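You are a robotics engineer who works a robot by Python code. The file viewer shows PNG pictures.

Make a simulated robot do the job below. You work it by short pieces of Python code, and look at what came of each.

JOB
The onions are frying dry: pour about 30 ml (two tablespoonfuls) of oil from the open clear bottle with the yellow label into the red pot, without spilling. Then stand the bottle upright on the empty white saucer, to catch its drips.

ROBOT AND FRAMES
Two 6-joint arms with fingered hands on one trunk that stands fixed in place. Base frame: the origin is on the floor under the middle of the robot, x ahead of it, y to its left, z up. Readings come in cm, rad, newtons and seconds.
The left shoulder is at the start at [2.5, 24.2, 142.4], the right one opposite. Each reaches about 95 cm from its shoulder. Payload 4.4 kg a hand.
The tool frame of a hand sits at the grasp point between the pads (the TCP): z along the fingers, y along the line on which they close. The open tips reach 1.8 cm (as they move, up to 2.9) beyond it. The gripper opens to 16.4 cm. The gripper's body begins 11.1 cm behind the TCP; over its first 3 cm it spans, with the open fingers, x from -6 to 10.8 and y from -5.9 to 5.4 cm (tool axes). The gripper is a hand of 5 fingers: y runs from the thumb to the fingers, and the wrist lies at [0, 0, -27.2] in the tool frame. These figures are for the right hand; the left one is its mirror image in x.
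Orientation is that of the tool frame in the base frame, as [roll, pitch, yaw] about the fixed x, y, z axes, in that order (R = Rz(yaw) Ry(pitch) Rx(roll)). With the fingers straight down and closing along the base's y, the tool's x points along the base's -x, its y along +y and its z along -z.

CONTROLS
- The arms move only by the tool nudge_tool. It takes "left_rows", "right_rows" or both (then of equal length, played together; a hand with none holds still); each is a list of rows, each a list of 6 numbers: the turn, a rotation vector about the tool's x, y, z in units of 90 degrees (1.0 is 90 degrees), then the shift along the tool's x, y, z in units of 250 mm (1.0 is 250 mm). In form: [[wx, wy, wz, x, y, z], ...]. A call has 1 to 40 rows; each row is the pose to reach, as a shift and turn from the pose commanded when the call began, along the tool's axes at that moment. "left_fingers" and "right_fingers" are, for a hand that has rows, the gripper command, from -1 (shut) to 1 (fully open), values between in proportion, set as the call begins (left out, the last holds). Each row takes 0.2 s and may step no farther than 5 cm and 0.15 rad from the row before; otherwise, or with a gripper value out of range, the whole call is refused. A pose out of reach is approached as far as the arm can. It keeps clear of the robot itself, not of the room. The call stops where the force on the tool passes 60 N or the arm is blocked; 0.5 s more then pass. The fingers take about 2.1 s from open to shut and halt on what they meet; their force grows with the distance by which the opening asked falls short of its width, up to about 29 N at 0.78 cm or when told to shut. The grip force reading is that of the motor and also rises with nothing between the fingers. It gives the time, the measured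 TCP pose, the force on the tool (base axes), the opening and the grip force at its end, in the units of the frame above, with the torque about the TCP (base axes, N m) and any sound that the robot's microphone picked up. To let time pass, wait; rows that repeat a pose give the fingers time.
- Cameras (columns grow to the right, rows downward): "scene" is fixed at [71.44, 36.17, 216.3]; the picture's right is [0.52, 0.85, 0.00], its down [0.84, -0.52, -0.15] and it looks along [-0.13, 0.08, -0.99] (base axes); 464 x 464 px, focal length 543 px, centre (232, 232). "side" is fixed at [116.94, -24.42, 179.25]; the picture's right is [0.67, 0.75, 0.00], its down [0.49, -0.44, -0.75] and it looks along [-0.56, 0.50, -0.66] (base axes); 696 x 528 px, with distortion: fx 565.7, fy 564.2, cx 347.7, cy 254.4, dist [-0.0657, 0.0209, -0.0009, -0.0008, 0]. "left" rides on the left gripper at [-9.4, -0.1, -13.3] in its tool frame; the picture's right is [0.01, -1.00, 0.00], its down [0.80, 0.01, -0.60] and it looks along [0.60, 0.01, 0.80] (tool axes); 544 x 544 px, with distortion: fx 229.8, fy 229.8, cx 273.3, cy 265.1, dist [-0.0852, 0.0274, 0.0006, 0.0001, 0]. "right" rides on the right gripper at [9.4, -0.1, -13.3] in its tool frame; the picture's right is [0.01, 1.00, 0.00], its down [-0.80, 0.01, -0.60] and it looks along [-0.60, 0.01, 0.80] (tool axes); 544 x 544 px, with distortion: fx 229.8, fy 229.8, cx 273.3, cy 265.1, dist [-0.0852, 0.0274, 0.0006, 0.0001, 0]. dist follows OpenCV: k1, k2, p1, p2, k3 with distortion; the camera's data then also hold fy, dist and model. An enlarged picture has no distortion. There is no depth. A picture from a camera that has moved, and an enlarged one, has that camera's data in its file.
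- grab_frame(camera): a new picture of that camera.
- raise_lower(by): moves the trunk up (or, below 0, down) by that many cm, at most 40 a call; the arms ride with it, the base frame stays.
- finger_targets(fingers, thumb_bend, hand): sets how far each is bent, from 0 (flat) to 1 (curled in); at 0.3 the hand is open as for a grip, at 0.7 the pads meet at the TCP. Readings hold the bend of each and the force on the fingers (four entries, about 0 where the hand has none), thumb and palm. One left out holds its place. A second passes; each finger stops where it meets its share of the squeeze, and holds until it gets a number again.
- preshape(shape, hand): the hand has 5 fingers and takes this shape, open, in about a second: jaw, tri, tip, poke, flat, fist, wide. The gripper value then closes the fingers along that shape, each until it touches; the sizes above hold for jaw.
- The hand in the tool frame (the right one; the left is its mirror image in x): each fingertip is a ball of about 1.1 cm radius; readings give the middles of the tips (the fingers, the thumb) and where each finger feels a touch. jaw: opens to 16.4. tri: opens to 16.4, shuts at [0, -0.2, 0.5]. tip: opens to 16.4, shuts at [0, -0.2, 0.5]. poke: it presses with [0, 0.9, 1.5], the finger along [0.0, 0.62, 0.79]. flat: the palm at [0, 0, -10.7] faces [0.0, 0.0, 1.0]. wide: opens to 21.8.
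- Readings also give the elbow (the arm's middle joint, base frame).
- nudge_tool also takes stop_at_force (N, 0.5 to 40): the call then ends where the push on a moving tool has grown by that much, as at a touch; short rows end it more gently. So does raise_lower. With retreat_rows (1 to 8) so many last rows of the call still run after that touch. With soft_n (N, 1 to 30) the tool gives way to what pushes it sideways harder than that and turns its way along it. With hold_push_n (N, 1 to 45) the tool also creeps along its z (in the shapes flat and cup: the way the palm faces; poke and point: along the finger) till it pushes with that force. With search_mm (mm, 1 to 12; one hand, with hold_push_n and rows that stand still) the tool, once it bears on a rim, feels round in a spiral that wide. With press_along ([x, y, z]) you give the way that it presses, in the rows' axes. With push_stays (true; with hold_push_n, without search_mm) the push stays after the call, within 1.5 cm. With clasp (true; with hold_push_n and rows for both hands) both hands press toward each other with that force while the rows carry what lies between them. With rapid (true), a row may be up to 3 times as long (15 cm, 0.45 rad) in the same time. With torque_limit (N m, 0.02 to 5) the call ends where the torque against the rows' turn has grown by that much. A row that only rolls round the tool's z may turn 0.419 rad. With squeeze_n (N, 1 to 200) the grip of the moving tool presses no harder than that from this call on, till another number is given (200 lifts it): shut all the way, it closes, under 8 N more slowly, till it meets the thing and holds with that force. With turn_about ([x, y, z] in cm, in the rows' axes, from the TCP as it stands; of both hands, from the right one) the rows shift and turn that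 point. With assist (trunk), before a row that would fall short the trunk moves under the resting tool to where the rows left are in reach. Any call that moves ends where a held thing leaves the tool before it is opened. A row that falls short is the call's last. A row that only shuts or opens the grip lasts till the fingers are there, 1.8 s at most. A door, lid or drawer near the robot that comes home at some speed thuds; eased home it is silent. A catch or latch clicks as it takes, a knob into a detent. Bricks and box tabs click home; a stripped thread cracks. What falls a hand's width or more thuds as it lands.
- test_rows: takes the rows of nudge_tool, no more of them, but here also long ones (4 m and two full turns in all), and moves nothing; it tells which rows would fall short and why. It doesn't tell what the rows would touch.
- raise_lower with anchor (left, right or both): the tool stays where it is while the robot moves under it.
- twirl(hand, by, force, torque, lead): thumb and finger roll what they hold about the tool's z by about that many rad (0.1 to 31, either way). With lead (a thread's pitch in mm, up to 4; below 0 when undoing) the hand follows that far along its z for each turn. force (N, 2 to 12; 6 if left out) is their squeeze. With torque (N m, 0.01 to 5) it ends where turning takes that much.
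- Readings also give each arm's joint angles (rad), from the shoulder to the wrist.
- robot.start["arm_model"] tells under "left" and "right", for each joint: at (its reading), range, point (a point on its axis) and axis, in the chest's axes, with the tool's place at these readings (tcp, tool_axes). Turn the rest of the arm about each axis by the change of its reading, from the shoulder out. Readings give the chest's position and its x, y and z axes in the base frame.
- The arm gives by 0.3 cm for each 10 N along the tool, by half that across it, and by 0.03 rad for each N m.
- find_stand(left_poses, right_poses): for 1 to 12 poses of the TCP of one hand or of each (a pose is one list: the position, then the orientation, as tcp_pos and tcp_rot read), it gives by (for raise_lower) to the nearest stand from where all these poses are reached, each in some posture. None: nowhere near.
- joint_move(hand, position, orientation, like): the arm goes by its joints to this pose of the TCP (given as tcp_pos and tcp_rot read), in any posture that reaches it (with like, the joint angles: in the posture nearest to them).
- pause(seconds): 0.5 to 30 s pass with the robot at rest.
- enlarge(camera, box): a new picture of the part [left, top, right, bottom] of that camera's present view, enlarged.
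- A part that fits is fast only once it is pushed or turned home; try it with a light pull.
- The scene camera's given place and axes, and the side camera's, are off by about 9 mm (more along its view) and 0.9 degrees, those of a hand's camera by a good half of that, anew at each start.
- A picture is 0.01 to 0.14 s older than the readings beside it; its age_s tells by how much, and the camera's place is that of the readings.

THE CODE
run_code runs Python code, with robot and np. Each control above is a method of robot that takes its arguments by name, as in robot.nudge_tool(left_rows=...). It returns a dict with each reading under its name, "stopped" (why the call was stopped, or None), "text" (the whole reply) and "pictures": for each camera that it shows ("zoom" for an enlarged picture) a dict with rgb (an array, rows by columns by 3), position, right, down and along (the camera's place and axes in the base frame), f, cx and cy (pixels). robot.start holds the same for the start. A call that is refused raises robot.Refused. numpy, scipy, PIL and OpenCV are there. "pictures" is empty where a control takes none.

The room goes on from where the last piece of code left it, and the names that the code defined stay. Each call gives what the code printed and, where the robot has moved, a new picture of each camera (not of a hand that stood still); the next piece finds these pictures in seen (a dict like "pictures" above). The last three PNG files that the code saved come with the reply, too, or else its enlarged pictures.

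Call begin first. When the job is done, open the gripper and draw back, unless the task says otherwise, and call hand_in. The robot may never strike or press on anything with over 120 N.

Request:
begin()

```text
The code runs in /workdir/runs/start0.
clock: 0.0
left_tcp_pos: [34.64, 42.09, 136.2]
left_tcp_rot: [3.141, 0.001, -3.141]
left_ft_force: [0.2, 0.7, 0.8]
left_torque: [-0.01, -0.02, 0.0]
left_width: 16.38
left_finger_force: 0.0
left_shape: jaw
left_bend: [0.3, 0.3]
left_finger forces: [0.0, 0.1, 0.1, 0.0, 0.1, 0.0]
left_fingertips: [[-4.33, 9.23, 0.58], [-1.43, 9.28, 0.63], [1.38, 9.27, 0.6], [4.25, 9.34, 0.62], [0.01, -9.7, 0.32]]
left_joint angles: [0.239, 2.187, 0.0, 2.007, -0.918, 1.529, -1.148]
left_elbow: [3.08, 53.12, 163.02]
right_tcp_pos: [66.39, -24.02, 110.14]
right_tcp_rot: [-3.139, -0.001, -3.14]
right_ft_force: [0.0, 1.4, -1.3]
right_torque: [0.03, 0.0, -0.01]
right_width: 16.4
right_finger_force: 0.0
right_shape: jaw
right_bend: [0.3, 0.3]
right_finger forces: [0.0, 0.0, 0.0, 0.1, 0.2, 0.0]
right_fingertips: [[4.32, 9.31, 0.66], [1.39, 9.33, 0.74], [-1.45, 9.32, 0.68], [-4.34, 9.33, 0.67], [-0.01, -9.56, 0.4]]
right_joint angles: [0.981, 0.278, 0.0, 1.052, 0.318, -2.002, -1.414]
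right_elbow: [34.81, -28.06, 126.59]
trunk travel left (down, up): [-67.5, 6.7]
chest position: [0.77, 0.18, 142.29]
chest axes: [[1.0, 0.0, -0.0069], [0.0, 1.0, -0.0019], [0.0069, 0.0019, 1.0]]
at 0 s; pictures: scene, right, left, side
```

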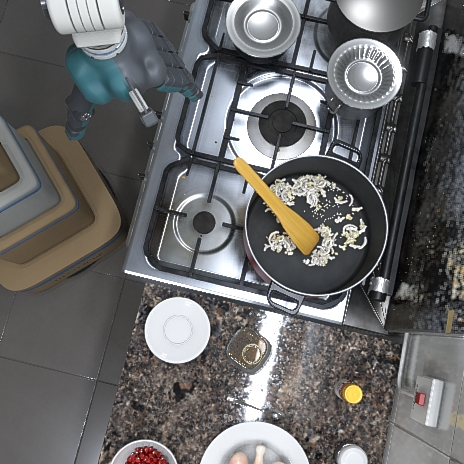

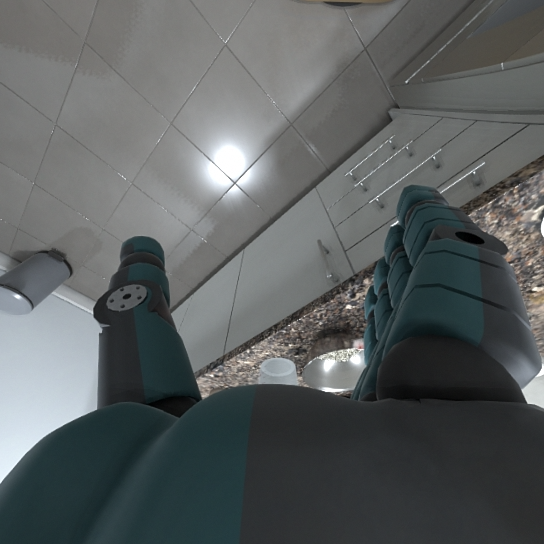

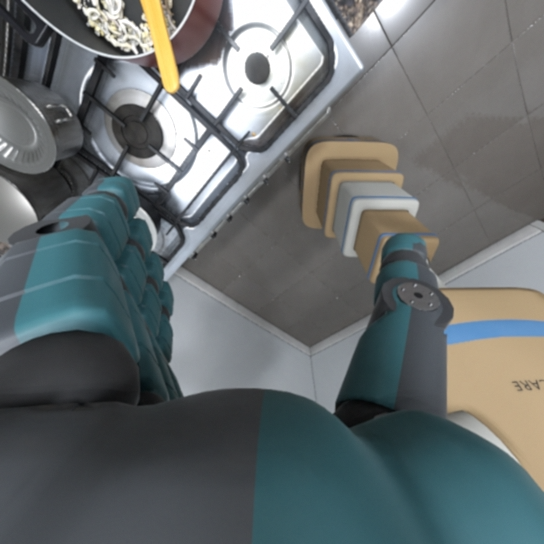

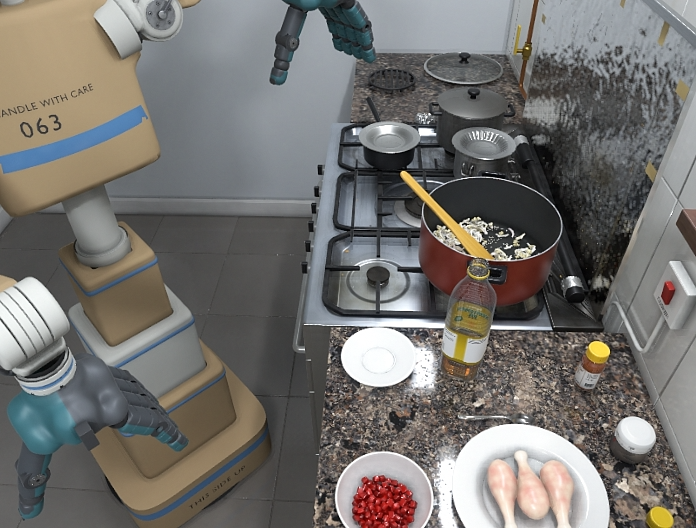

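```python
print(robot.start.keys())
for k,v in robot.start['pictures'].items():
    print(k,{a:b for a,b in v.items() if a!='rgb'})
print(robot.start['arm_model'])
z1=robot.enlarge(camera='side',box=[410,240,540,390])
z2=robot.enlarge(camera='scene',box=[135,280,295,400])
z3=robot.enlarge(camera='side',box=[390,150,590,330])
for z in (z1,z2,z3): print({a:b for a,b in z['pictures']['zoom'].items() if a!='rgb'}, z['pictures']['zoom']['rgb'].shape)
```

```text
dict_keys(['stopped', 'text', 'clock', 'left_tcp_pos', 'left_tcp_rot', 'left_ft_force', 'left_torque', 'left_width', 'left_finger_force', 'left_shape', 'left_bend', 'left_finger forces', 'left_fingertips', 'left_joint angles', 'left_elbow', 'right_tcp_pos', 'right_tcp_rot', 'right_ft_force', 'right_torque', 'right_width', 'right_finger_force', 'right_shape', 'right_bend', 'right_finger forces', 'right_fingertips', 'right_joint angles', 'right_elbow', 'trunk travel left (down, up)', 'chest position', 'chest axes', 'pictures', 'arm_model'])
scene {'position': array([ 71.44,  36.17, 216.3 ]), 'right': array([0.5213, 0.8534, 0.    ]), 'down': array([ 0.8435, -0.5152, -0.1518]), 'along': array([-0.1295,  0.0791, -0.9884]), 'f': 543.1, 'cx': 232.0, 'cy': 232.0, 'age_s': 0.034}
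right {'position': array([ 56.87, -24.31, 123.4 ]), 'right': array([-0.0131,  0.9999, -0.001 ]), 'down': array([0.8004, 0.0111, 0.5994]), 'along': array([ 0.5994,  0.0071, -0.8004]), 'f': 229.8, 'cx': 273.3, 'cy': 265.1, 'fy': 229.8, 'dist': array([-0.0852,  0.0274,  0.0006,  0.0001,  0.    ]), 'model': 'radial', 'age_s': 0.036}
left {'position': array([ 44.1 ,  42.06, 149.51]), 'right': array([-0.012 , -0.9999, -0.0019]), 'down': array([-0.8004,  0.0084,  0.5995]), 'along': array([-0.5994,  0.0087, -0.8005]), 'f': 229.8, 'cx': 273.3, 'cy': 265.1, 'fy': 229.8, 'dist': array([-0.0852,  0.0274,  0.0006,  0.0001,  0.    ]), 'model': 'radial', 'age_s': 0.019}
side {'position': array([116.94, -24.42, 179.25]), 'right': array([0.6661, 0.7459, 0.    ]), 'down': array([ 0.4901, -0.4377, -0.7538]), 'along': array([-0.5622,  0.5021, -0.6571]), 'f': 565.7, 'cx': 347.7, 'cy': 254.4, 'fy': 564.2, 'dist': array([-0.0657,  0.0209, -0.0009, -0.0008,  0.    ]), 'model': 'radial', 'age_s': 0.033}
{'left': {'at': [0.23824, 2.18637, 0.0, 2.008, -0.91857, 1.52926, -1.14878], 'range': [[-1.15192, 2.96706], [-0.40143, 2.56563], [0.0, 0.0], [0.03491, 2.51327], [-2.86234, 2.86234], [-2.00713, 2.00713], [-3.00197, 3.00197]], 'point': [[1.16, 16.77, 0.15], [1.66, 23.95, 0.22], [0.85, 32.63, 6.27], [1.95, 52.65, 21.09], [12.52, 50.57, 22.65], [32.75, 41.47, 21.94], [32.82, 41.5, 16.44]], 'axis': [[0.0018, -0.9548, -0.2973], [0.9704, -0.0702, 0.2311], [0.0, 0.0, 0.0], [0.229, 0.571, -0.7884], [-0.9116, 0.4099, 0.0321], [0.4103, 0.9119, 0.0097], [-0.0126, -0.005, 0.9999]], 'slides': [False, False, False, False, False, False, False], 'tcp': [33.1, 41.61, -5.25], 'tool_axes': [[-0.9999, 0.0009, -0.0126], [0.0008, 1.0, 0.005], [0.0126, 0.005, -0.9999]]}, 'right': {'at': [0.98122, 0.27698, 0.0, 1.05261,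 0.3173, -2.00224, -1.41302], 'range': [[-1.15192, 2.96706], [-0.40143, 2.56563], [0.0, 0.0], [0.03491, 2.51327], [-2.86234, 2.86234], [-2.00713, 2.00713], [-3.00197, 3.00197]], 'point': [[1.16, -17.31, 0.08], [2.92, -24.23, 0.98], [11.77, -25.73, -4.68], [34.12, -28.47, -15.41], [44.83, -27.74, -13.58], [64.63, -24.59, -4.06], [64.69, -24.58, -9.56]], 'axis': [[-0.0017, -0.9559, 0.2937], [-0.5513, -0.2441, -0.7978], [0.0, 0.0, 0.0], [0.0175, -0.9594, 0.2815], [0.8921, 0.1421, 0.4289], [0.1575, -0.9875, -0.0004], [0.0117, 0.0022, -0.9999]], 'slides': [False, False, False, False, False, False, False], 'tcp': [64.95, -24.53, -31.26], 'tool_axes': [[-0.9999, -0.0003, -0.0117], [-0.0003, 1.0, 0.0022], [0.0117, 0.0022, -0.9999]]}}
{'position': array([116.94, -24.42, 179.25]), 'right': array([0.6661, 0.7459, 0.    ]), 'down': array([ 0.4901, -0.4377, -0.7538]), 'along': array([-0.5622,  0.5021, -0.6571]), 'f': 1945.8, 'cx': -94.2, 'cy': 49.8, 'age_s': 0.033} (524, 696, 3)
{'position': array([ 71.44,  36.17, 216.3 ]), 'right': array([0.5213, 0.8534, 0.    ]), 'down': array([ 0.8435, -0.5152, -0.1518]), 'along': array([-0.1295,  0.0791, -0.9884]), 'f': 1575.0, 'cx': 281.3, 'cy': -81.2, 'age_s': 0.034} (464, 464, 3)
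{'position': array([116.94, -24.42, 179.25]), 'right': array([0.6661, 0.7459, 0.    ]), 'down': array([ 0.4901, -0.4377, -0.7538]), 'along': array([-0.5622,  0.5021, -0.6571]), 'f': 1618.5, 'cx': -64.4, 'cy': 303.4, 'age_s': 0.033} (524, 696, 3)
at 0 s; pictures: 002_zoom.png, 003_zoom.png, 004_zoom.png
```

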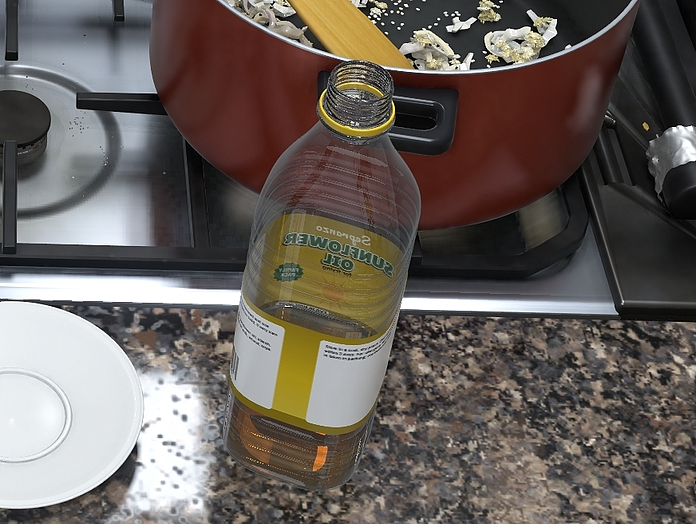

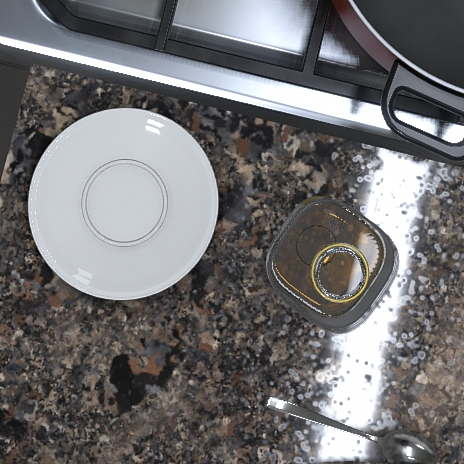

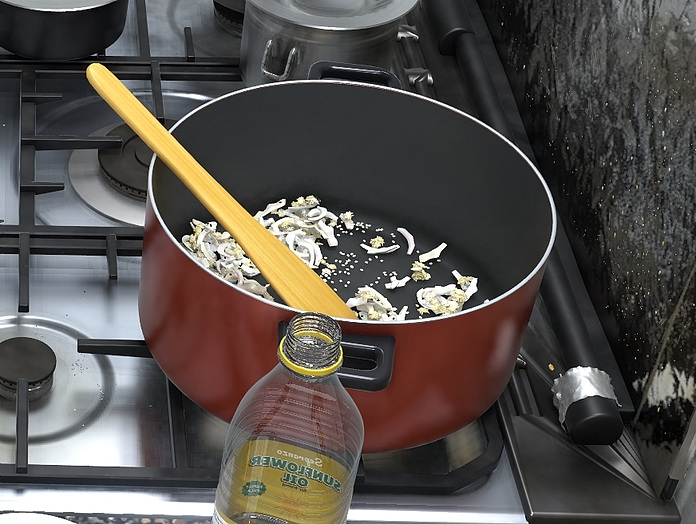

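```python
import cv2
from scipy.spatial.transform import Rotation as Rot
from scipy.optimize import least_squares
from PIL import Image
np.set_printoptions(precision=3,suppress=True)
def ray(c,u,v):
    f=c['f'];fy=c.get('fy',f)
    if c.get('dist') is not None:
        K=np.array([[f,0,c['cx']],[0,fy,c['cy']],[0,0,1]])
        x,y=cv2.undistortPointsIter(np.array([[[u,v]]],float),K,np.array(c['dist']),None,None,(3,50,1e-9))[0,0]
    else:
        x,y=(u-c['cx'])/f,(v-c['cy'])/fy
    d=x*np.array(c['right'])+y*np.array(c['down'])+np.array(c['along'])
    return np.array(c['position']),d/np.linalg.norm(d)
def proj(c,P):
    P=np.atleast_2d(P)-np.array(c['position'])
    x=P@c['right'];y=P@c['down'];z=P@c['along']
    x=x/z;y=y/z
    if c.get('dist') is not None:
        k1,k2,p1,p2,k3=c['dist'];r2=x*x+y*y
        s=1+k1*r2+k2*r2**2+k3*r2**3
        x,y=x*s+2*p1*x*y+p2*(r2+2*x*x),y*s+p1*(r2+2*y*y)+2*p2*x*y
    return np.c_[c['f']*x+c['cx'],c.get('fy',c['f'])*y+c['cy']]
def tri(*obs):
    A=np.zeros((3,3));b=np.zeros(3);rs=[ray(*o) for o in obs]
    for p,d in rs:
        M=np.eye(3)-np.outer(d,d);A+=M;b+=M@p
    X=np.linalg.solve(A,b)
    return X,[round(float(np.linalg.norm(np.cross(X-p,d))),2) for p,d in rs]
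def onz(c,u,v,z):
    p,d=ray(c,u,v);return p+d*(z-p[2])/d[2]
S=robot.start['pictures'];sc=S['scene'];sd=S['side']
Z1,Z2,Z3=[z['pictures']['zoom'] for z in (z1,z2,z3)]
print('mouth',tri((Z1,361,81),(Z2,340,274)))
print('ring',tri((Z1,356,111),(Z2,340,273)))
print('saucer',tri((sd,378,357),(Z2,124,203)))
print('saucer inner',tri((sd,378,360),(Z2,124,203)))
print('spat tip',tri((Z3,94,68),(sc,237,161)))
print('pot',tri((Z3,352,200),(sc,316,225)))
print('burner',tri((sd,377,274),(sc,204,222)))
print('counter corner',tri((sd,331,328),(Z2,31,66)))
print('spoon',tri((sd,459,416),(Z2,268,401)))
print('spice',tri((sd,598,349),(sc,352,394)))
z4=robot.enlarge(camera='scene',box=[225,135,405,315])
z5=robot.enlarge(camera='side',box=[430,300,510,390])
z6=robot.enlarge(camera='scene',box=[210,310,290,390])
```

```text
mouth (array([ 79.867,  36.152, 118.169]), [0.88, 0.88])
ring (array([ 79.946,  36.164, 116.295]), [0.86, 0.86])
saucer (array([68.79 , 24.882, 93.431]), [1.14, 1.14])
saucer inner (array([68.81 , 24.832, 92.592]), [1.19, 1.19])
spat tip (array([ 46.856,  53.193, 112.39 ]), [0.78, 0.78])
pot (array([ 65.715,  61.004, 106.611]), [1.11, 1.11])
burner (array([50.521, 42.452, 91.578]), [1.05, 1.05])
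counter corner (array([55.804, 23.956, 91.625]), [1.24, 1.24])
spoon (array([87.374, 26.623, 92.713]), [1.29, 1.29])
spice (array([ 98.556,  49.244, 102.584]), [1.11, 1.11])
at 0 s; pictures: 005_zoom.png, 006_zoom.png, 007_zoom.png
```

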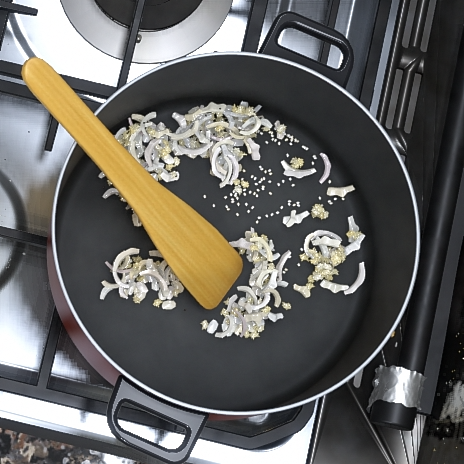

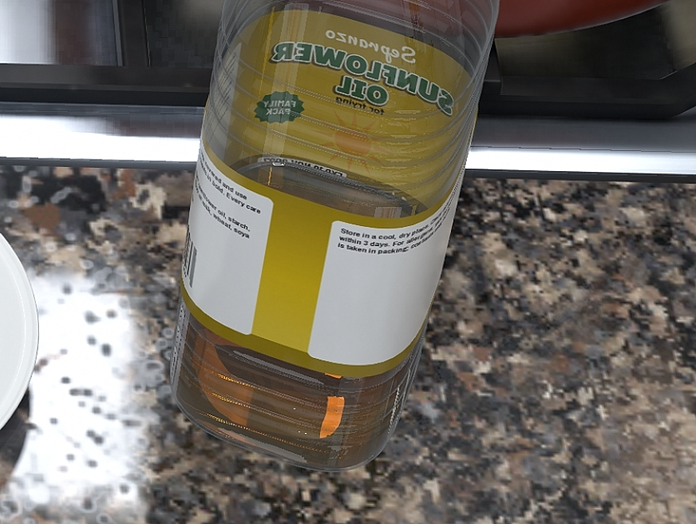

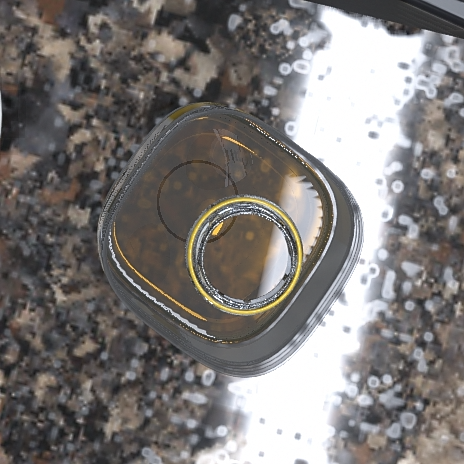

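```python
for s in (1,1,5,5):
    r=robot.pause(seconds=s);print(s,r['left_ft_force'],r['left_torque'])
print(r['text'])
def Rtool(yaw,pitch=0,roll=0):
    # fingers along yaw (deg), pitched down by pitch; roll>0 tilts the bottle top to the left (fingers side)
    R0=np.array([[0,0,1],[0,1,0],[-1,0,0]],float)
    return (Rot.from_euler('z',yaw,degrees=True)*Rot.from_euler('y',pitch,degrees=True)*Rot.from_euler('x',-roll,degrees=True)).as_matrix()@R0
def pose(p,R): return list(map(float,p))+list(map(float,Rot.from_matrix(R).as_euler('xyz')))
print(Rtool(26),Rtool(26,0,90))
P=[pose([66,29,105],Rtool(26)),pose([80,36,105],Rtool(26)),pose([80,36,120],Rtool(26)),pose([74,46,116],Rtool(26,0,88)),pose([69,25,106],Rtool(10))]
for p in P:
    print(np.array(p),robot.find_stand(left_poses=[p])['text'])
print(robot.find_stand(left_poses=P))
```

```text
1 [-0.3, -0.2, 0.0] [-0.05, 0.01, 0.0]
1 [0.2, 0.1, 0.9] [-0.04, -0.01, 0.05]
5 [0.0, 0.3, -0.8] [0.0, 0.0, -0.01]
5 [-0.4, 0.1, 0.2] [-0.03, 0.01, -0.01]
clock: 12.0
left_tcp_pos: [34.65, 42.14, 136.16]
left_tcp_rot: [3.141, -0.001, 3.14]
left_ft_force: [-0.4, 0.1, 0.2]
left_mean force: [0.05, -0.09, -0.04]
left_torque: [-0.03, 0.01, -0.01]
left_width: 16.38
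left_finger_force: 0.1
left_shape: jaw
left_bend: [0.3, 0.3]
left_finger forces: [0.0, 0.1, 0.0, 0.0, 0.0, 0.0]
left_fingertips: [[-4.33, 9.23, 0.58], [-1.43, 9.28, 0.63], [1.38, 9.27, 0.6], [4.25, 9.34, 0.62], [0.01, -9.7, 0.32]]
left_joint angles: [0.236, 2.187, 0.0, 2.005, -0.918, 1.529, -1.152]
left_elbow: [3.08, 53.12, 163.02]
right_tcp_pos: [66.38, -24.05, 110.12]
right_tcp_rot: [-3.137, -0.001, -3.14]
right_ft_force: [0.3, -1.0, 0.5]
right_mean force: [-0.1, -0.06, 0.06]
right_torque: [0.01, 0.01, 0.02]
right_width: 16.4
right_finger_force: 0.0
right_shape: jaw
right_bend: [0.3, 0.3]
right_finger forces: [0.1, 0.0, 0.0, 0.0, 0.0, 0.1]
right_fingertips: [[4.32, 9.31, 0.66], [1.39, 9.33, 0.74], [-1.45, 9.32, 0.68], [-4.34, 9.33, 0.67], [-0.01, -9.56, 0.4]]
right_joint angles: [0.983, 0.276, 0.0, 1.051, 0.316, -2.002, -1.414]
right_elbow: [34.81, -28.06, 126.59]
trunk travel left (down, up): [-67.5, 6.7]
chest position: [0.77, 0.17, 142.29]
chest axes: [[1.0, 0.0, -0.0069], [0.0, 1.0, -0.0018], [0.0069, 0.0018, 1.0]]
[[ 0.    -0.438  0.899]
 [ 0.     0.899  0.438]
 [-1.     0.     0.   ]] [[ 0.438 -0.     0.899]
 [-0.899  0.     0.438]
 [-0.    -1.     0.   ]]
solution.py:74: UserWarning: Gimbal lock detected. Setting third angle to zero since it is not possible to uniquely determine all angles.
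[ 66.     29.    105.     -0.454   1.571   0.   ] by: 0.0
[ 80.     36.    105.     -0.454   1.571   0.   ] by: -30.0
[ 80.     36.    120.     -0.454   1.571   0.   ] by: -10.0
[ 74.     46.    116.     -1.571   0.035  -1.117] by: 0.0
[ 69.     25.    106.     -0.175   1.571   0.   ] by: 0.0
{'stopped': None, 'text': 'by: -30.0', 'by': -30.0, 'pictures': {}}
at 12 s; pictures: scene, side
```

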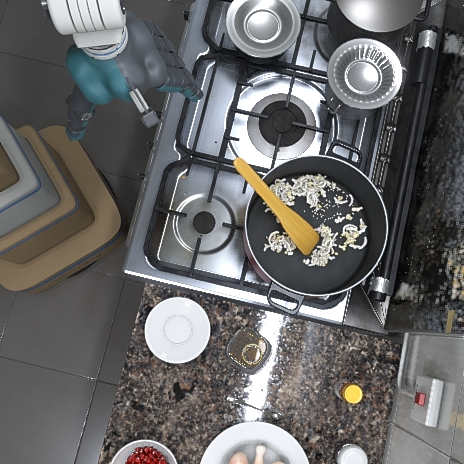

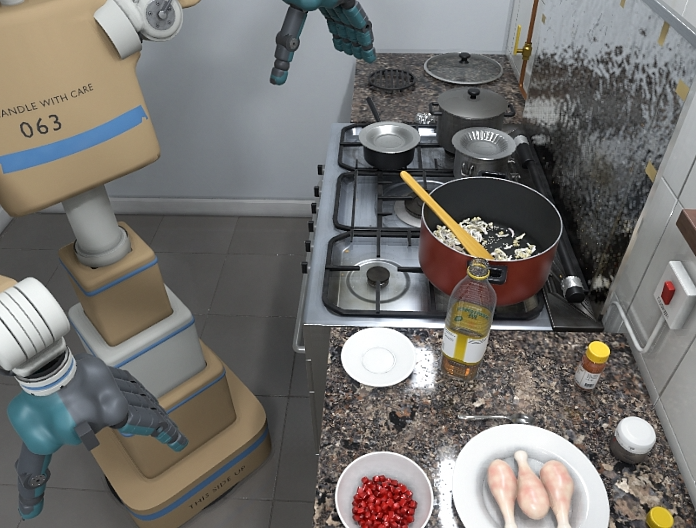

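```python
import warnings;warnings.filterwarnings('ignore')
AM=robot.start['arm_model']
def fk(q,hand='left',chest=None):
    m=AM[hand];R=np.eye(3);t=np.zeros(3);pts=[]
    for i in range(7):
        p=np.array(m['point'][i]);a=np.array(m['axis'][i])
        pts.append(R@p+t)
        if np.linalg.norm(a)<.5: continue
        Ri=Rot.from_rotvec(a/np.linalg.norm(a)*(q[i]-m['at'][i])).as_matrix()
        t=t+R@(p-Ri@p);R=R@Ri
    P=R@np.array(m['tcp'])+t;RR=R@np.array(m['tool_axes']).T
    cp,cR=chest
    return cR@P+cp,cR@RR,np.array(pts)@cR.T+cp
def chest_of(r): return np.array(r['chest position']),np.array(r['chest axes']).T
CH=chest_of(r)
print(fk(r['left_joint angles'],'left',CH))
idx=[0,1,3,4,5,6]
def ik(p,R,q0,hand='left',chest=None):
    rg=np.array(AM[hand]['range'])[idx]
    def f(x):
        q=np.zeros(7);q[idx]=x
        P,RR,_=fk(q,hand,chest)
        return np.r_[P-p,30*Rot.from_matrix(RR@R.T).as_rotvec()]
    x0=np.clip(np.array(q0)[idx],rg[:,0]+1e-3,rg[:,1]-1e-3)
    s=least_squares(f,x0,bounds=(rg[:,0],rg[:,1]))
    q=np.zeros(7);q[idx]=s.x
    return q,np.linalg.norm(s.fun)
def allik(p,R,hand='left',chest=None,n=25):
    rg=np.array(AM[hand]['range']);out=[]
    rs=np.random.RandomState(0)
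    for i in range(n):
        q,e=ik(np.array(p,float),R,rs.uniform(rg[:,0],rg[:,1]),hand,chest)
        if e<0.1 and not any(np.abs(q-o).max()<.05 for o in out): out.append(q)
    return out
for dz in (-20,-30):
  ch=(CH[0]+[0,0,dz],CH[1])
  print('dz',dz)
  for p,R in [([66,29,105],Rtool(26)),([80,36,105],Rtool(26)),([74,46,116],Rtool(26,0,88)),([69,25,106],Rtool(10))]:
    print(p)
    for q in allik(p,R,'left',ch,12): print('   ',q,'elbow',fk(q,'left',ch)[2][3])
```

```text
(array([ 33.875,  41.838, 136.741]), array([[-1.   ,  0.001,  0.005],
       [ 0.001,  1.   ,  0.003],
       [-0.005,  0.003, -1.   ]]), array([[  1.931,  16.94 , 142.402],
       [  2.427,  24.121, 142.454],
       [  1.664,  32.807, 148.501],
       [  2.881,  52.846, 163.287],
       [ 13.469,  50.802, 164.774],
       [ 33.723,  41.765, 163.934],
       [ 33.753,  41.782, 158.433]]))
dz -20
[66, 29, 105]
    [ 0.239 -0.169  0.     1.946 -0.906 -0.733  2.144] elbow [12.869 17.686 89.153]
    [ 0.239 -0.169  0.     1.946  2.236  0.733 -0.997] elbow [12.87  17.692 89.152]
[80, 36, 105]
    [ 0.572  0.179  0.     1.431 -0.838 -0.716  2.495] elbow [24.661 28.188 94.854]
    [ 0.572  0.179  0.     1.431  2.304  0.716 -0.647] elbow [24.662 28.191 94.855]
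[74, 46, 116]
    [0.523 0.539 0.    1.761 2.798 0.952 0.696] elbow [22.797 40.385 98.164]
    [ 0.523  0.539  0.     1.761 -0.344 -0.952 -2.445] elbow [22.796 40.383 98.162]
[69, 25, 106]
    [ 0.267 -0.034  0.     1.955 -0.425 -0.677  1.886] elbow [14.244 22.314 89.033]
    [ 0.267 -0.034  0.     1.955  2.717  0.677 -1.256] elbow [14.246 22.319 89.034]
dz -30
[66, 29, 105]
    [ 0.423 -0.108  0.     2.069 -0.756 -1.001  1.95 ] elbow [18.924 19.041 81.366]
    [ 0.423 -0.108  0.     2.069  2.386  1.002 -1.192] elbow [18.926 19.047 81.366]
[80, 36, 105]
    [ 0.687  0.243  0.     1.553 -0.625 -0.896  2.282] elbow [28.04  29.553 88.049]
    [ 0.687  0.243  0.     1.553  2.517  0.896 -0.86 ] elbow [28.041 29.556 88.05 ]
[74, 46, 116]
    [ 0.693  0.644  0.     1.787 -0.186 -1.128 -2.533] elbow [26.919 42.365 93.798]
[69, 25, 106]
    [ 0.45   0.049  0.     2.07  -0.343 -0.977  1.844] elbow [20.49  24.422 81.805]
    [ 0.45   0.05   0.     2.07   2.799  0.977 -1.298] elbow [20.492 24.427 81.806]
at 12 s; pictures: none, as the robot has not moved
```

```python
from scipy.spatial.transform import Slerp
def cur(r,hand='left'):
    return np.array(r[hand+'_tcp_pos'],float),Rot.from_euler('xyz',r[hand+'_tcp_rot']).as_matrix()
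def interp(p0,R0,p1,R1,ds=3.0,da=0.1,n=None,ease=False):
    p0=np.array(p0,float);p1=np.array(p1,float)
    rv=Rot.from_matrix(R0.T@R1).as_rotvec()
    if n is None: n=int(max(1,np.ceil(np.linalg.norm(p1-p0)/ds),np.ceil(np.linalg.norm(rv)/da)))
    ts=np.arange(1,n+1)/n
    if ease: ts=(1-np.cos(np.pi*ts))/2
    return [(p0+(p1-p0)*t,R0@Rot.from_rotvec(rv*t).as_matrix()) for t in ts]
def torows(p0,R0,path):
    return [list(map(float,np.r_[Rot.from_matrix(R0.T@R).as_rotvec()/(np.pi/2),R0.T@(p-p0)/25])) for p,R in path]
p0,R0=cur(r)
path=interp(p0,R0,[58,27,128],Rtool(26,20))
q=np.array(r['left_joint angles'])
for p,R in path:
    q,e=ik(p,R,q,'left',CH);print(p,q,round(e,2),fk(q,'left',CH)[2][3])
print(robot.test_rows(left_rows=torows(p0,R0,path))['text'])
for dz in (-10,-15,-20):
  ch=(CH[0]+[0,0,dz],CH[1]);print(dz)
  q0=[ 0.572,0.179,0,1.431,2.304,0.716,-0.647]
  for p,R in [([66,29,105],Rtool(26)),([80,36,105],Rtool(26)),([74,46,116],Rtool(26,0,88)),([76,48,116],Rtool(40,0,88)),([76,48,126],Rtool(40,0,0)),([69,25,106],Rtool(26))]:
    q,e=ik(np.array(p,float),R,q0,'left',ch);print('  ',p,q,round(e,2),fk(q,'left',ch)[2][3])
```

```text
[ 36.446  40.975 135.532] [ 0.161  2.277  0.     2.04  -0.92   1.341 -1.129] 0.0 [  3.098  50.927 165.676]
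[ 38.242  39.811 134.905] [ 0.15   2.318  0.     2.101 -0.965  1.207 -1.041] 0.0 [  3.035  49.977 166.726]
[ 40.038  38.646 134.277] [ 0.122  2.385  0.     2.161 -1.011  1.054 -0.945] 0.0 [  3.17   48.338 168.346]
[ 41.835  37.482 133.649] [ 0.077  2.478  0.     2.218 -1.066  0.881 -0.831] 0.0 [  3.65   45.848 170.432]
[ 43.631  36.317 133.022] [ 0.033  2.566  0.     2.275 -1.171  0.717 -0.666] 0.26 [  4.369  43.364 172.134]
[ 45.427  35.152 132.394] [ 0.016  2.566  0.     2.34  -1.407  0.632 -0.416] 1.41 [  4.717  43.376 172.092]
[ 47.223  33.988 131.766] [-0.015  2.566  0.     2.396 -1.698  0.58  -0.121] 2.77 [  5.362  43.405 171.999]
[ 49.019  32.823 131.138] [-0.06   2.566  0.     2.441 -2.017  0.57   0.19 ] 4.33 [  6.274  43.456 171.833]
[ 50.815  31.658 130.511] [-0.115  2.566  0.     2.474 -2.319  0.601  0.475] 6.1 [  7.386  43.536 171.575]
[ 52.612  30.494 129.883] [-0.177  2.566  0.     2.495 -2.573  0.659  0.704] 8.05 [  8.603  43.645 171.22 ]
[ 54.408  29.329 129.255] [-0.24   2.566  0.     2.505 -2.777  0.732  0.876] 10.18 [  9.832  43.781 170.779]
[ 56.204  28.165 128.628] [-0.264  2.566  0.     2.504 -2.862  0.779  0.952] 12.5 [ 10.296  43.84  170.591]
[ 58.  27. 128.] [-0.251  2.566  0.     2.5   -2.862  0.796  0.969] 15.15 [ 10.044  43.807 170.695]
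left hand would fall short: row 6, 7, 8, 9, 10, 11, 12, 13 (row 6: joint 2 at its end (1 is at the shoulder); short by 2.0 cm and 0.087 rad; the last pose is in reach with the trunk moved by -10.0 cm; with assist the robot looks for a place from which the rows are in reach)
left fingertips at the last pose, as now bent (base frame): [[55.4, 36.3, 132.1], [54.5, 35.8, 129.4], [53.7, 35.4, 126.7], [52.8, 35.0, 124.0], [62.2, 18.4, 128.2]]
-10
   [66, 29, 105] [ 0.135 -0.17   0.     1.745  1.931  0.547 -0.606] 0.0 [ 9.496 17.937 98.241]
   [80, 36, 105] [ 0.519  0.136  0.     1.212  1.948  0.574 -0.259] 0.0 [ 22.949  27.022 103.475]
   [74, 46, 116] [0.399 0.431 0.    1.653 2.594 0.748 0.837] 0.0 [ 19.197  37.688 104.199]
   [76, 48, 116] [0.552 0.33  0.    1.445 2.274 0.9   1.008] 0.0 [ 24.169  33.471 105.784]
   [76, 48, 126] [ 0.665  0.409  0.     1.557  2.466  1.053 -0.729] 0.0 [ 27.34   35.285 109.345]
   [69, 25, 106] [ 0.236 -0.231  0.     1.639  1.818  0.58  -0.55 ] 0.0 [12.521 15.553 99.529]
-15
   [66, 29, 105] [ 0.177 -0.176  0.     1.855  2.11   0.626 -0.832] 0.0 [10.832 17.648 93.597]
   [80, 36, 105] [ 0.537  0.155  0.     1.336  2.15   0.636 -0.481] 0.0 [23.535 27.576 98.942]
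   [74, 46, 116] [0.454 0.484 0.    1.717 2.704 0.852 0.756] 0.0 [ 20.874  39.072 100.955]
   [76, 48, 116] [0.602 0.368 0.    1.512 2.378 0.976 0.897] 0.0 [ 25.631  34.402 102.343]
   [76, 48, 126] [ 0.74   0.45   0.     1.581  2.542  1.126 -0.804] 0.0 [ 29.188  36.046 106.789]
   [69, 25, 106] [ 0.277 -0.241  0.     1.745  1.987  0.644 -0.772] 0.0 [13.73  15.077 95.043]
-20
   [66, 29, 105] [ 0.239 -0.169  0.     1.946  2.236  0.733 -0.997] 0.0 [12.87  17.692 89.152]
   [80, 36, 105] [ 0.572  0.179  0.     1.431  2.304  0.716 -0.647] 0.0 [24.662 28.191 94.855]
   [74, 46, 116] [0.523 0.539 0.    1.761 2.798 0.952 0.696] 0.0 [22.797 40.385 98.164]
   [76, 48, 116] [0.665 0.409 0.    1.557 2.466 1.053 0.807] 0.0 [27.345 35.282 99.349]
   [76, 48, 126] [ 0.824  0.49   0.     1.584  2.608  1.191 -0.867] 0.0 [ 31.058  36.618 104.643]
   [69, 25, 106] [ 0.338 -0.24   0.     1.831  2.113  0.736 -0.942] 0.0 [15.584 14.899 90.779]
at 12 s; pictures: scene, side
```

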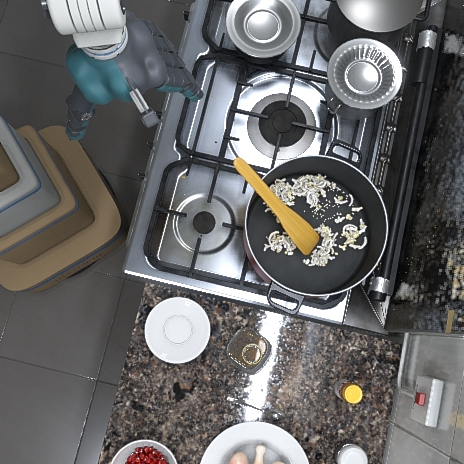

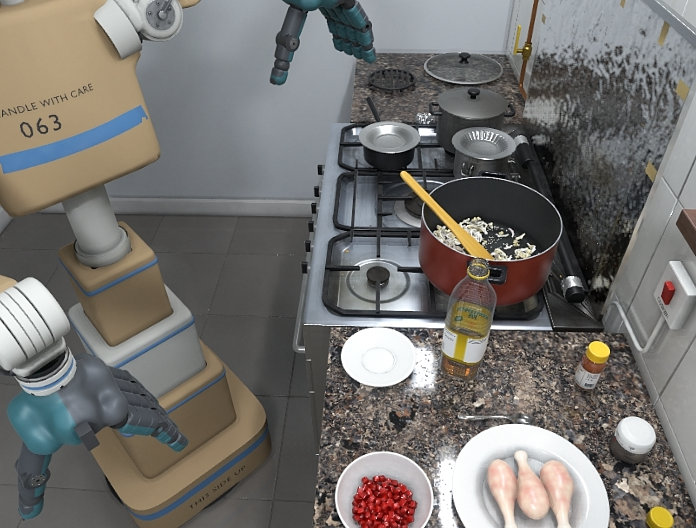

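```python
pT=np.array([66,31,134.]);RT=Rtool(26,15)
qT,e=ik(pT,RT,[0.5,0.1,0,1.6,2.0,0.6,-0.6],'left',CH);print(qT,e)
qa=np.array(r['left_joint angles'])
for t in np.linspace(0,1,11):
    P,R,pts=fk(qa+(qT-qa)*t,'left',CH);print(round(t,1),P,R[:,2],'wrist',pts[5],'elbow',pts[3])
print(allik(pT,RT,'left',CH))
```

```text
[ 0.569  0.078  0.     2.087  2.623  1.449 -1.214] 4.680120662690552e-11
0.0 [ 33.875  41.838 136.741] [ 0.005  0.003 -1.   ] wrist [ 33.723  41.765 163.934] elbow [  2.881  52.846 163.287]
0.1 [ 30.646  30.322 137.141] [-0.143 -0.492 -0.859] wrist [ 34.518  43.69  160.503] elbow [  4.501  56.399 157.068]
0.2 [ 26.811  22.392 143.762] [-0.324 -0.815 -0.48 ] wrist [ 35.604  44.567 156.816] elbow [  6.633  58.473 150.359]
0.3 [ 23.418  20.752 153.563] [-0.496 -0.868  0.017] wrist [ 36.903  44.362 153.1  ] elbow [  9.179  58.967 143.484]
0.4 [ 21.924  25.802 162.686] [-0.603 -0.635  0.482] wrist [ 38.314  43.089 149.571] elbow [ 11.999  57.854 136.768]
0.5 [ 23.684  35.523 167.742] [-0.59  -0.194  0.784] wrist [ 39.72   40.813 146.427] elbow [ 14.921  55.178 130.519]
0.6 [ 29.359  46.14  166.9  ] [-0.428  0.313  0.848] wrist [ 40.994  37.644 143.837] elbow [ 17.752  51.058 125.015]
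0.7 [ 38.486  53.354 160.429] [-0.129  0.722  0.68 ] wrist [ 42.009  33.734 141.933] elbow [ 20.289  45.682 120.488]
0.8 [ 49.38   53.746 150.537] [0.248 0.9   0.358] wrist [ 42.644  29.263 140.807] elbow [ 22.332  39.293 117.117]
0.9 [ 59.473  45.92  140.594] [0.613 0.79  0.003] wrist [ 42.798  24.44  140.505] elbow [ 23.701  32.186 115.017]
1.0 [ 66.  31. 134.] [ 0.868  0.423 -0.259] wrist [ 42.392  19.481 141.031] elbow [ 24.241  24.689 114.239]
[array([ 0.569,  0.078,  0.   ,  2.087, -0.519, -1.449,  1.927]), array([ 0.569,  0.078,  0.   ,  2.087,  2.623,  1.449, -1.214])]
at 12 s; pictures: none, as the robot has not moved
```

```python
pT=np.array([66,31,130.]);RT=Rtool(26,10)
qT,e=ik(pT,RT,[0.5,0.1,0,1.6,2.0,0.6,-0.6],'left',CH);print(qT,e)
W=[qa,np.array([0.55,1.5,0,1.9,-0.6,1.1,-1.1]),np.array([0.6,0.7,0,1.9,0.0,0.6,-0.6]),np.array([0.55,0.2,0,1.9,1.5,0.5,-0.6]),qT]
for a,b in zip(W[:-1],W[1:]):
  for t in np.linspace(0.2,1,5):
    P,R,pts=fk(a+(b-a)*t,'left',CH);print(round(t,1),P,'z',R[:,2],'x',R[:,0],'wrist',pts[5],'elbow',pts[3])
```

```text
[ 0.42  -0.011  0.     2.066  2.525  1.187 -1.182] 4.5206147534478335e-10
0.2 [ 36.991  37.235 137.145] z [ 0.111 -0.229 -0.967] x [-0.993  0.007 -0.116] wrist [ 33.964  43.447 163.446] elbow [  3.675  55.299 159.38 ]
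0.4 [ 39.767  32.562 138.955] z [ 0.193 -0.449 -0.873] x [-0.978 -0.011 -0.21 ] wrist [ 34.524  44.765 162.684] elbow [  5.068  57.113 155.32 ]
0.6 [ 42.045  28.141 142.004] z [ 0.244 -0.644 -0.725] x [-0.959 -0.046 -0.281] wrist [ 35.416  45.647 161.728] elbow [  7.027  58.236 151.242]
0.8 [ 43.749  24.237 146.043] z [ 0.262 -0.802 -0.538] x [-0.942 -0.09  -0.324] wrist [ 36.626  46.03  160.664] elbow [  9.49   58.63  147.275]
1.0 [ 44.886  21.04  150.767] z [ 0.248 -0.913 -0.324] x [-0.932 -0.134 -0.337] wrist [ 38.123  45.86  159.58 ] elbow [ 12.375  58.274 143.538]
0.2 [ 44.783  18.156 154.592] z [ 0.17  -0.984 -0.056] x [-0.975 -0.159 -0.158] wrist [ 40.158  44.908 156.124] elbow [ 15.182  57.165 138.792]
0.4 [ 44.873  16.847 158.591] z [ 0.103 -0.972  0.212] x [-0.994 -0.095  0.046] wrist [ 42.063  43.271 152.816] elbow [ 17.828  55.181 134.236]
0.6 [ 45.435  16.875 162.204] z [ 0.061 -0.887  0.458] x [-0.97   0.056  0.236] wrist [ 43.778  40.989 149.745] elbow [ 20.236  52.376 129.984]
0.8 [ 46.645  17.789 164.996] z [ 0.051 -0.747  0.662] x [-0.885  0.274  0.377] wrist [ 45.247  38.12  146.991] elbow [ 22.332  48.82  126.139]
1.0 [ 48.544  19.01  166.711] z [ 0.078 -0.578  0.812] x [-0.73   0.522  0.441] wrist [ 46.417  34.735 144.628] elbow [ 24.05   44.608 122.795]
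0.2 [ 49.205  22.751 167.916] z [ 0.084 -0.362  0.928] x [-0.502  0.789  0.354] wrist [ 46.911  32.613 142.678] elbow [ 24.452  41.8   120.641]
0.4 [ 51.329  26.57  167.523] z [ 0.15  -0.139  0.979] x [-0.233  0.957  0.171] wrist [ 47.24   30.349 140.906] elbow [ 24.647  38.811 118.716]
0.6 [ 54.589  29.612 165.505] z [0.264 0.061 0.963] x [ 0.041  0.996 -0.074] wrist [ 47.406  27.966 139.329] elbow [ 24.639  35.672 117.043]
0.8 [ 58.497  31.181 162.136] z [0.408 0.21  0.889] x [ 0.283  0.897 -0.341] wrist [ 47.414  25.489 137.965] elbow [ 24.432  32.411 115.641]
1.0 [ 62.494  30.847 157.926] z [0.56  0.291 0.776] x [ 0.461  0.669 -0.583] wrist [ 47.27   22.943 136.826] elbow [ 24.037  29.061 114.528]
0.2 [ 62.915  33.99  154.119] z [0.613 0.439 0.657] x [ 0.412  0.532 -0.74 ] wrist [ 46.244  22.058 136.254] elbow [ 23.153  27.765 113.7  ]
0.4 [ 63.893  35.937 148.949] z [0.688 0.54  0.485] x [ 0.323  0.37  -0.871] wrist [ 45.192  21.246 135.76 ] elbow [ 22.234  26.453 112.951]
0.6 [ 65.026  36.202 142.83 ] z [0.769 0.577 0.275] x [ 0.194  0.199 -0.961] wrist [ 44.119  20.509 135.342] elbow [ 21.284  25.129 112.285]
0.8 [ 65.87   34.545 136.312] z [0.84  0.54  0.048] x [ 0.03   0.042 -0.999] wrist [ 43.03   19.845 134.995] elbow [ 20.309  23.793 111.702]
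1.0 [ 66.  31. 130.] z [ 0.885  0.432 -0.174] x [-0.156 -0.076 -0.985] wrist [ 41.931  19.256 134.715] elbow [ 19.313  22.448 111.206]
at 12 s; pictures: none, as the robot has not moved
```

```python
W=[qa,np.array([0.35,1.7,0,1.8,-0.9,0.7,-0.6]),np.array([0.4,0.8,0,1.75,-0.6,0.4,0.9]),np.array([0.35,0.2,0,1.8,1.2,0.4,0.0]),np.array([0.4,0.05,0,1.95,2.2,0.8,-0.9]),qT]
off=cur(r)[0]-fk(qa,'left',CH)[0]
path=[]
for a,b in zip(W[:-1],W[1:]):
  n=int(np.ceil(np.abs(b-a).max()/0.085))
  for i in range(1,n+1):
    P,R,pts=fk(a+(b-a)*i/n,'left',CH);path.append((P+off,R))
    if i%4==0 or i==n: print(len(path),P,'z',R[:,2],'x',R[:,0],'elbow',pts[3])
print(len(path))
print(max(np.linalg.norm(a[0]-b[0]) for a,b in zip(path[:-1],path[1:])),max(Rot.from_matrix(a[1].T@b[1]).magnitude() for a,b in zip(path[:-1],path[1:])))
print(robot.test_rows(left_rows=torows(p0,R0,path[1::2]))['text'])
```

```text
4 [ 44.952  37.115 138.858] z [ 0.364 -0.324 -0.873] x [-0.915 -0.3   -0.27 ] elbow [  4.315  56.168 157.599]
8 [ 54.462  35.094 145.313] z [ 0.649 -0.533 -0.544] x [-0.73  -0.636 -0.248] elbow [  6.382  58.218 151.528]
10 [ 58.335  35.665 149.281] z [ 0.752 -0.567 -0.336] x [-0.634 -0.762 -0.132] elbow [  7.629  58.736 148.434]
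14 [ 59.814  33.188 148.948] z [ 0.728 -0.67  -0.149] x [-0.58  -0.717  0.387] elbow [ 10.099  58.795 141.856]
18 [ 61.209  31.076 148.84 ] z [ 0.701 -0.712  0.048] x [-0.45  -0.388  0.804] elbow [ 12.523  57.441 135.397]
22 [ 62.593  29.258 148.699] z [ 0.677 -0.697  0.236] x [-0.231  0.103  0.967] elbow [ 14.792  54.73  129.312]
26 [ 64.013  27.557 148.32 ] z [ 0.662 -0.634  0.4  ] x [0.056 0.574 0.817] elbow [ 16.796  50.771 123.842]
28 [ 64.741  26.671 148.003] z [ 0.659 -0.588  0.468] x [0.209 0.742 0.637] elbow [ 17.667  48.371 121.404]
32 [ 63.363  26.113 149.639] z [ 0.597 -0.509  0.62 ] x [0.299 0.858 0.418] elbow [ 18.03   45.544 118.773]
36 [ 62.638  26.995 150.648] z [ 0.565 -0.371  0.737] x [0.383 0.909 0.163] elbow [ 18.219  42.46  116.431]
40 [ 62.706  28.719 150.482] z [ 0.568 -0.196  0.8  ] x [ 0.455  0.884 -0.106] elbow [ 18.239  39.155 114.407]
44 [ 63.545  30.515 148.874] z [ 0.604 -0.014  0.797] x [ 0.504  0.781 -0.368] elbow [ 18.095  35.667 112.729]
48 [ 64.985  31.592 145.889] z [0.668 0.143 0.73 ] x [ 0.523  0.607 -0.598] elbow [ 17.798  32.037 111.42 ]
50 [ 65.844  31.646 143.99 ] z [0.707 0.205 0.677] x [ 0.52   0.497 -0.694] elbow [ 17.594  30.183 110.908]
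54 [ 65.205  34.503 143.708] z [0.705 0.38  0.599] x [ 0.46   0.397 -0.794] elbow [ 18.079  28.368 110.84 ]
58 [ 65.903  35.748 141.008] z [0.758 0.491 0.431] x [ 0.342  0.263 -0.902] elbow [ 18.52  26.54 110.86]
62 [ 67.456  34.066 136.99 ] z [0.847 0.487 0.214] x [ 0.174  0.127 -0.977] elbow [ 18.914  24.703 110.966]
66 [ 66.392  32.188 131.428] z [ 0.88   0.465 -0.096] x [-0.084 -0.047 -0.995] elbow [ 19.24   22.899 111.148]
67 [ 66.  31. 130.] z [ 0.885  0.432 -0.174] x [-0.156 -0.076 -0.985] elbow [ 19.313  22.448 111.206]
67
3.0977070576945596 0.14709420946255272
left hand would fall short: row 14 (row 14: joint 5 at its end (1 is at the shoulder); short by 0.9 cm and 4.835 rad; another posture of the arm reaches the last pose; with assist the robot looks for a place from which the rows are in reach)
left fingertips at the last pose, as now bent (base frame): [[63.4, 41.2, 135.4], [63.1, 41.1, 132.5], [62.9, 40.9, 129.7], [62.7, 40.8, 126.8], [71.6, 24.1, 131.2]]
at 12 s; pictures: scene, side
```

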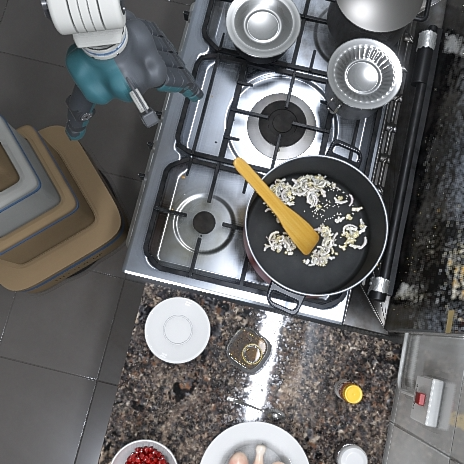

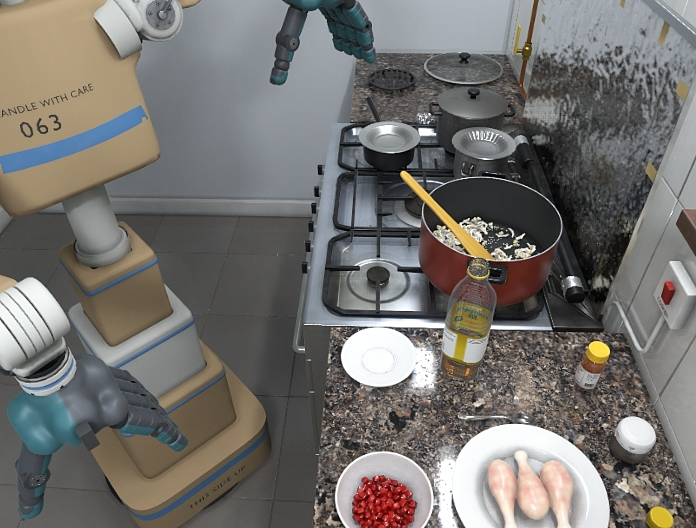

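```python
LOG=[]
def show(r,hand='left'):
    print('t',r['clock'],'stop',r['stopped'],'pos',r[hand+'_tcp_pos'],'rot',r[hand+'_tcp_rot'],'F',r[hand+'_ft_force'],r.get(hand+'_mean force'),'T',r[hand+'_torque'],'w',r[hand+'_width'],'q',r[hand+'_joint angles'])
def runpath(path,hand='left',quiet=False,**kw):
    global r
    p0,R0=cur(r,hand)
    r=robot.nudge_tool(**{hand+'_rows':torows(p0,R0,path)},**kw)
    if not quiet: show(r,hand)
    return r
def goto(p,R,hand='left',ds=2.5,da=0.09,n=None,ease=False,**kw):
    p0,R0=cur(r,hand)
    return runpath(interp(p0,R0,p,R,ds,da,n,ease),hand,**kw)
for a,b in ((0,10),(10,28),(28,50)):
    runpath(path[a:b])
    if r['stopped'] or np.linalg.norm(cur(r)[0]-path[b-1][0])>1.5: print(r['text']);break
```

```text
t 14.7 stop None pos [59.48, 35.79, 148.7] rot [-1.916, 0.134, -2.266] F [0.0, 0.7, 1.0] None T [0.0, -0.04, -0.01] w 16.38 q [-0.051, 2.168, 0.0, 1.78, 0.173, 0.499, -1.436]
t 17.8 stop None pos [61.46, 31.08, 148.38] rot [-1.418, -1.022, -2.497] F [0.5, -0.1, 0.0] None T [0.0, -0.02, 0.0] w 16.38 q [-0.595, 2.513, 0.0, 1.747, 1.491, 1.121, -1.424]
clock: 17.8
left_tcp_pos: [61.46, 31.08, 148.38]
left_tcp_rot: [-1.418, -1.022, -2.497]
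left_ft_force: [0.5, -0.1, 0.0]
left_torque: [0.0, -0.02, 0.0]
left_width: 16.38
left_finger_force: 0.2
left_shape: jaw
left_bend: [0.3, 0.3]
left_finger forces: [0.0, 0.0, 0.0, 0.0, 0.0, 0.0]
left_fingertips: [[-4.33, 9.23, 0.58], [-1.43, 9.28, 0.63], [1.38, 9.27, 0.6], [4.25, 9.34, 0.62], [0.01, -9.7, 0.32]]
left_joint angles: [-0.595, 2.513, 0.0, 1.747, 1.491, 1.121, -1.424]
left_elbow: [15.3, 46.62, 166.39]
left hand out of reach, approached as far as the arm can: row 9 (row 9: joint 2 at its end (1 is at the shoulder); short by 0.3 cm and 0.052 rad)
right_tcp_pos: [66.35, -24.05, 110.14]
right_tcp_rot: [-3.137, -0.001, -3.14]
right_ft_force: [-0.3, -0.8, 0.4]
right_torque: [-0.01, 0.03, 0.02]
right_width: 16.4
right_finger_force: 0.1
right_shape: jaw
right_bend: [0.3, 0.3]
right_finger forces: [0.0, 0.1, 0.1, 0.0, 0.0, 0.1]
right_fingertips: [[4.32, 9.31, 0.66], [1.39, 9.33, 0.74], [-1.45, 9.32, 0.68], [-4.34, 9.33, 0.67], [-0.01, -9.56, 0.4]]
right_joint angles: [0.979, 0.276, 0.0, 1.059, 0.316, -2.007, -1.412]
right_elbow: [34.77, -27.97, 126.51]
left joints allow a turn about the tool's z of: [1.571, -4.363]
trunk travel left (down, up): [-67.5, 6.7]
chest position: [1.07, 0.28, 142.28]
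chest axes: [[1.0, 0.0, -0.0076], [0.0, 1.0, -0.0017], [0.0076, 0.0017, 1.0]]
at 18 s; pictures: scene, left, side
```

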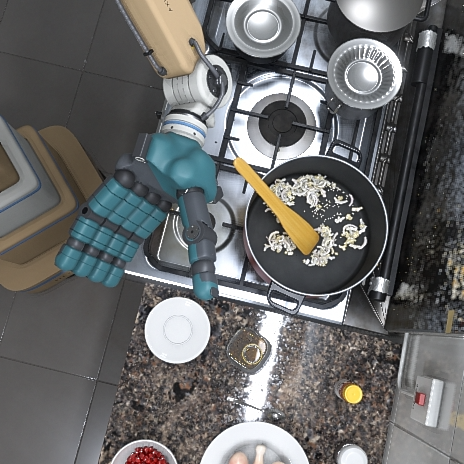

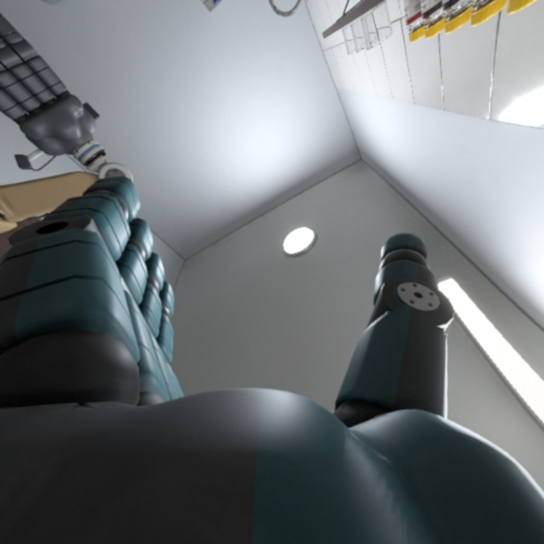

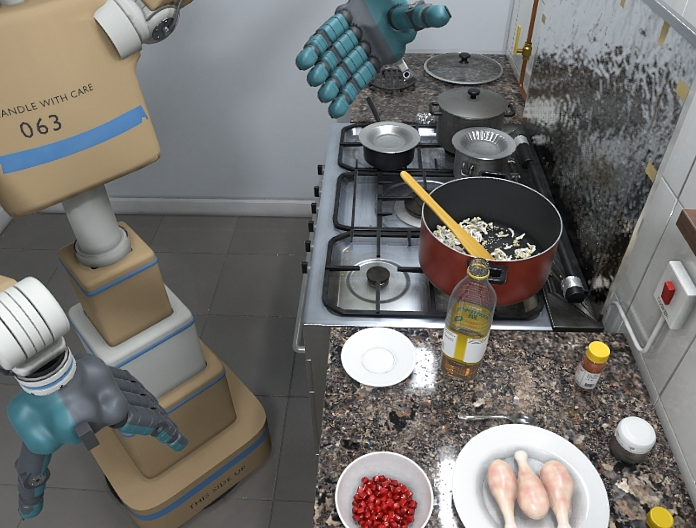

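```python
CH=chest_of(r);qa=np.array(r['left_joint angles'])
pT=np.array([66,31,140.]);RT=Rtool(22,-10)
qT,e=ik(pT,RT,[0.5,0.1,0,1.6,2.0,0.6,-0.6],'left',CH);print(qT,e)
for t in np.linspace(0,1,11):
    P,R,pts=fk(qa+(qT-qa)*t,'left',CH);print(round(t,1),P,R[:,2],'wrist',pts[5],'elbow',pts[3])
```

```text
[ 0.407  0.051  0.     2.112  2.491  0.882 -1.132] 2.8789098850927403e-14
0.0 [ 60.6    30.924 148.959] [ 0.698 -0.712  0.082] wrist [ 41.624  50.275 146.746] elbow [ 15.503  46.511 166.187]
0.1 [ 59.339  39.087 154.339] [ 0.772 -0.54   0.336] wrist [ 38.353  53.769 145.203] elbow [ 10.447  52.215 162.329]
0.2 [ 57.184  46.955 156.839] [ 0.783 -0.318  0.535] wrist [ 35.897  55.621 142.304] elbow [  6.316  56.503 156.397]
0.3 [ 55.021  53.694 156.426] [ 0.753 -0.075  0.654] wrist [ 34.544  55.731 138.65 ] elbow [  3.593  59.063 148.918]
0.4 [ 53.648  58.508 153.549] [0.709 0.162 0.686] wrist [ 34.356  54.108 134.896] elbow [  2.556  59.667 140.578]
0.5 [ 53.603  60.754 149.064] [0.677 0.364 0.64 ] wrist [ 35.191  50.872 131.662] elbow [  3.245  58.197 132.148]
0.6 [ 55.048  60.032 144.09 ] [0.673 0.507 0.538] wrist [ 36.733  46.245 129.462] elbow [  5.462  54.662 124.392]
0.7 [ 57.732  56.262 139.817] [0.705 0.578 0.41 ] wrist [ 38.557  40.544 128.651] elbow [  8.796  49.21  117.991]
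0.8 [ 61.037  49.718 137.295] [0.767 0.573 0.29 ] wrist [ 40.188  34.148 129.396] elbow [ 12.675  42.127 113.466]
0.9 [ 64.102  41.005 137.256] [0.843 0.497 0.205] wrist [ 41.181  27.48  131.67 ] elbow [ 16.437  33.827 111.13 ]
1.0 [ 66.  31. 140.] [0.913 0.369 0.174] wrist [ 41.172  20.965 135.271] elbow [ 19.416  24.833 111.06 ]
at 18 s; pictures: none, as the robot has not moved
```

```python
try:
    r=robot.joint_move(hand='left',position=pose(pT,RT)[:3],orientation=pose(pT,RT)[3:],like=[float(x) for x in qT]);show(r);print(r['text'])
except robot.Refused as e: print('refused',e)
```

```text
refused it found no way there; nothing moved
at 18 s; pictures: scene, side
```

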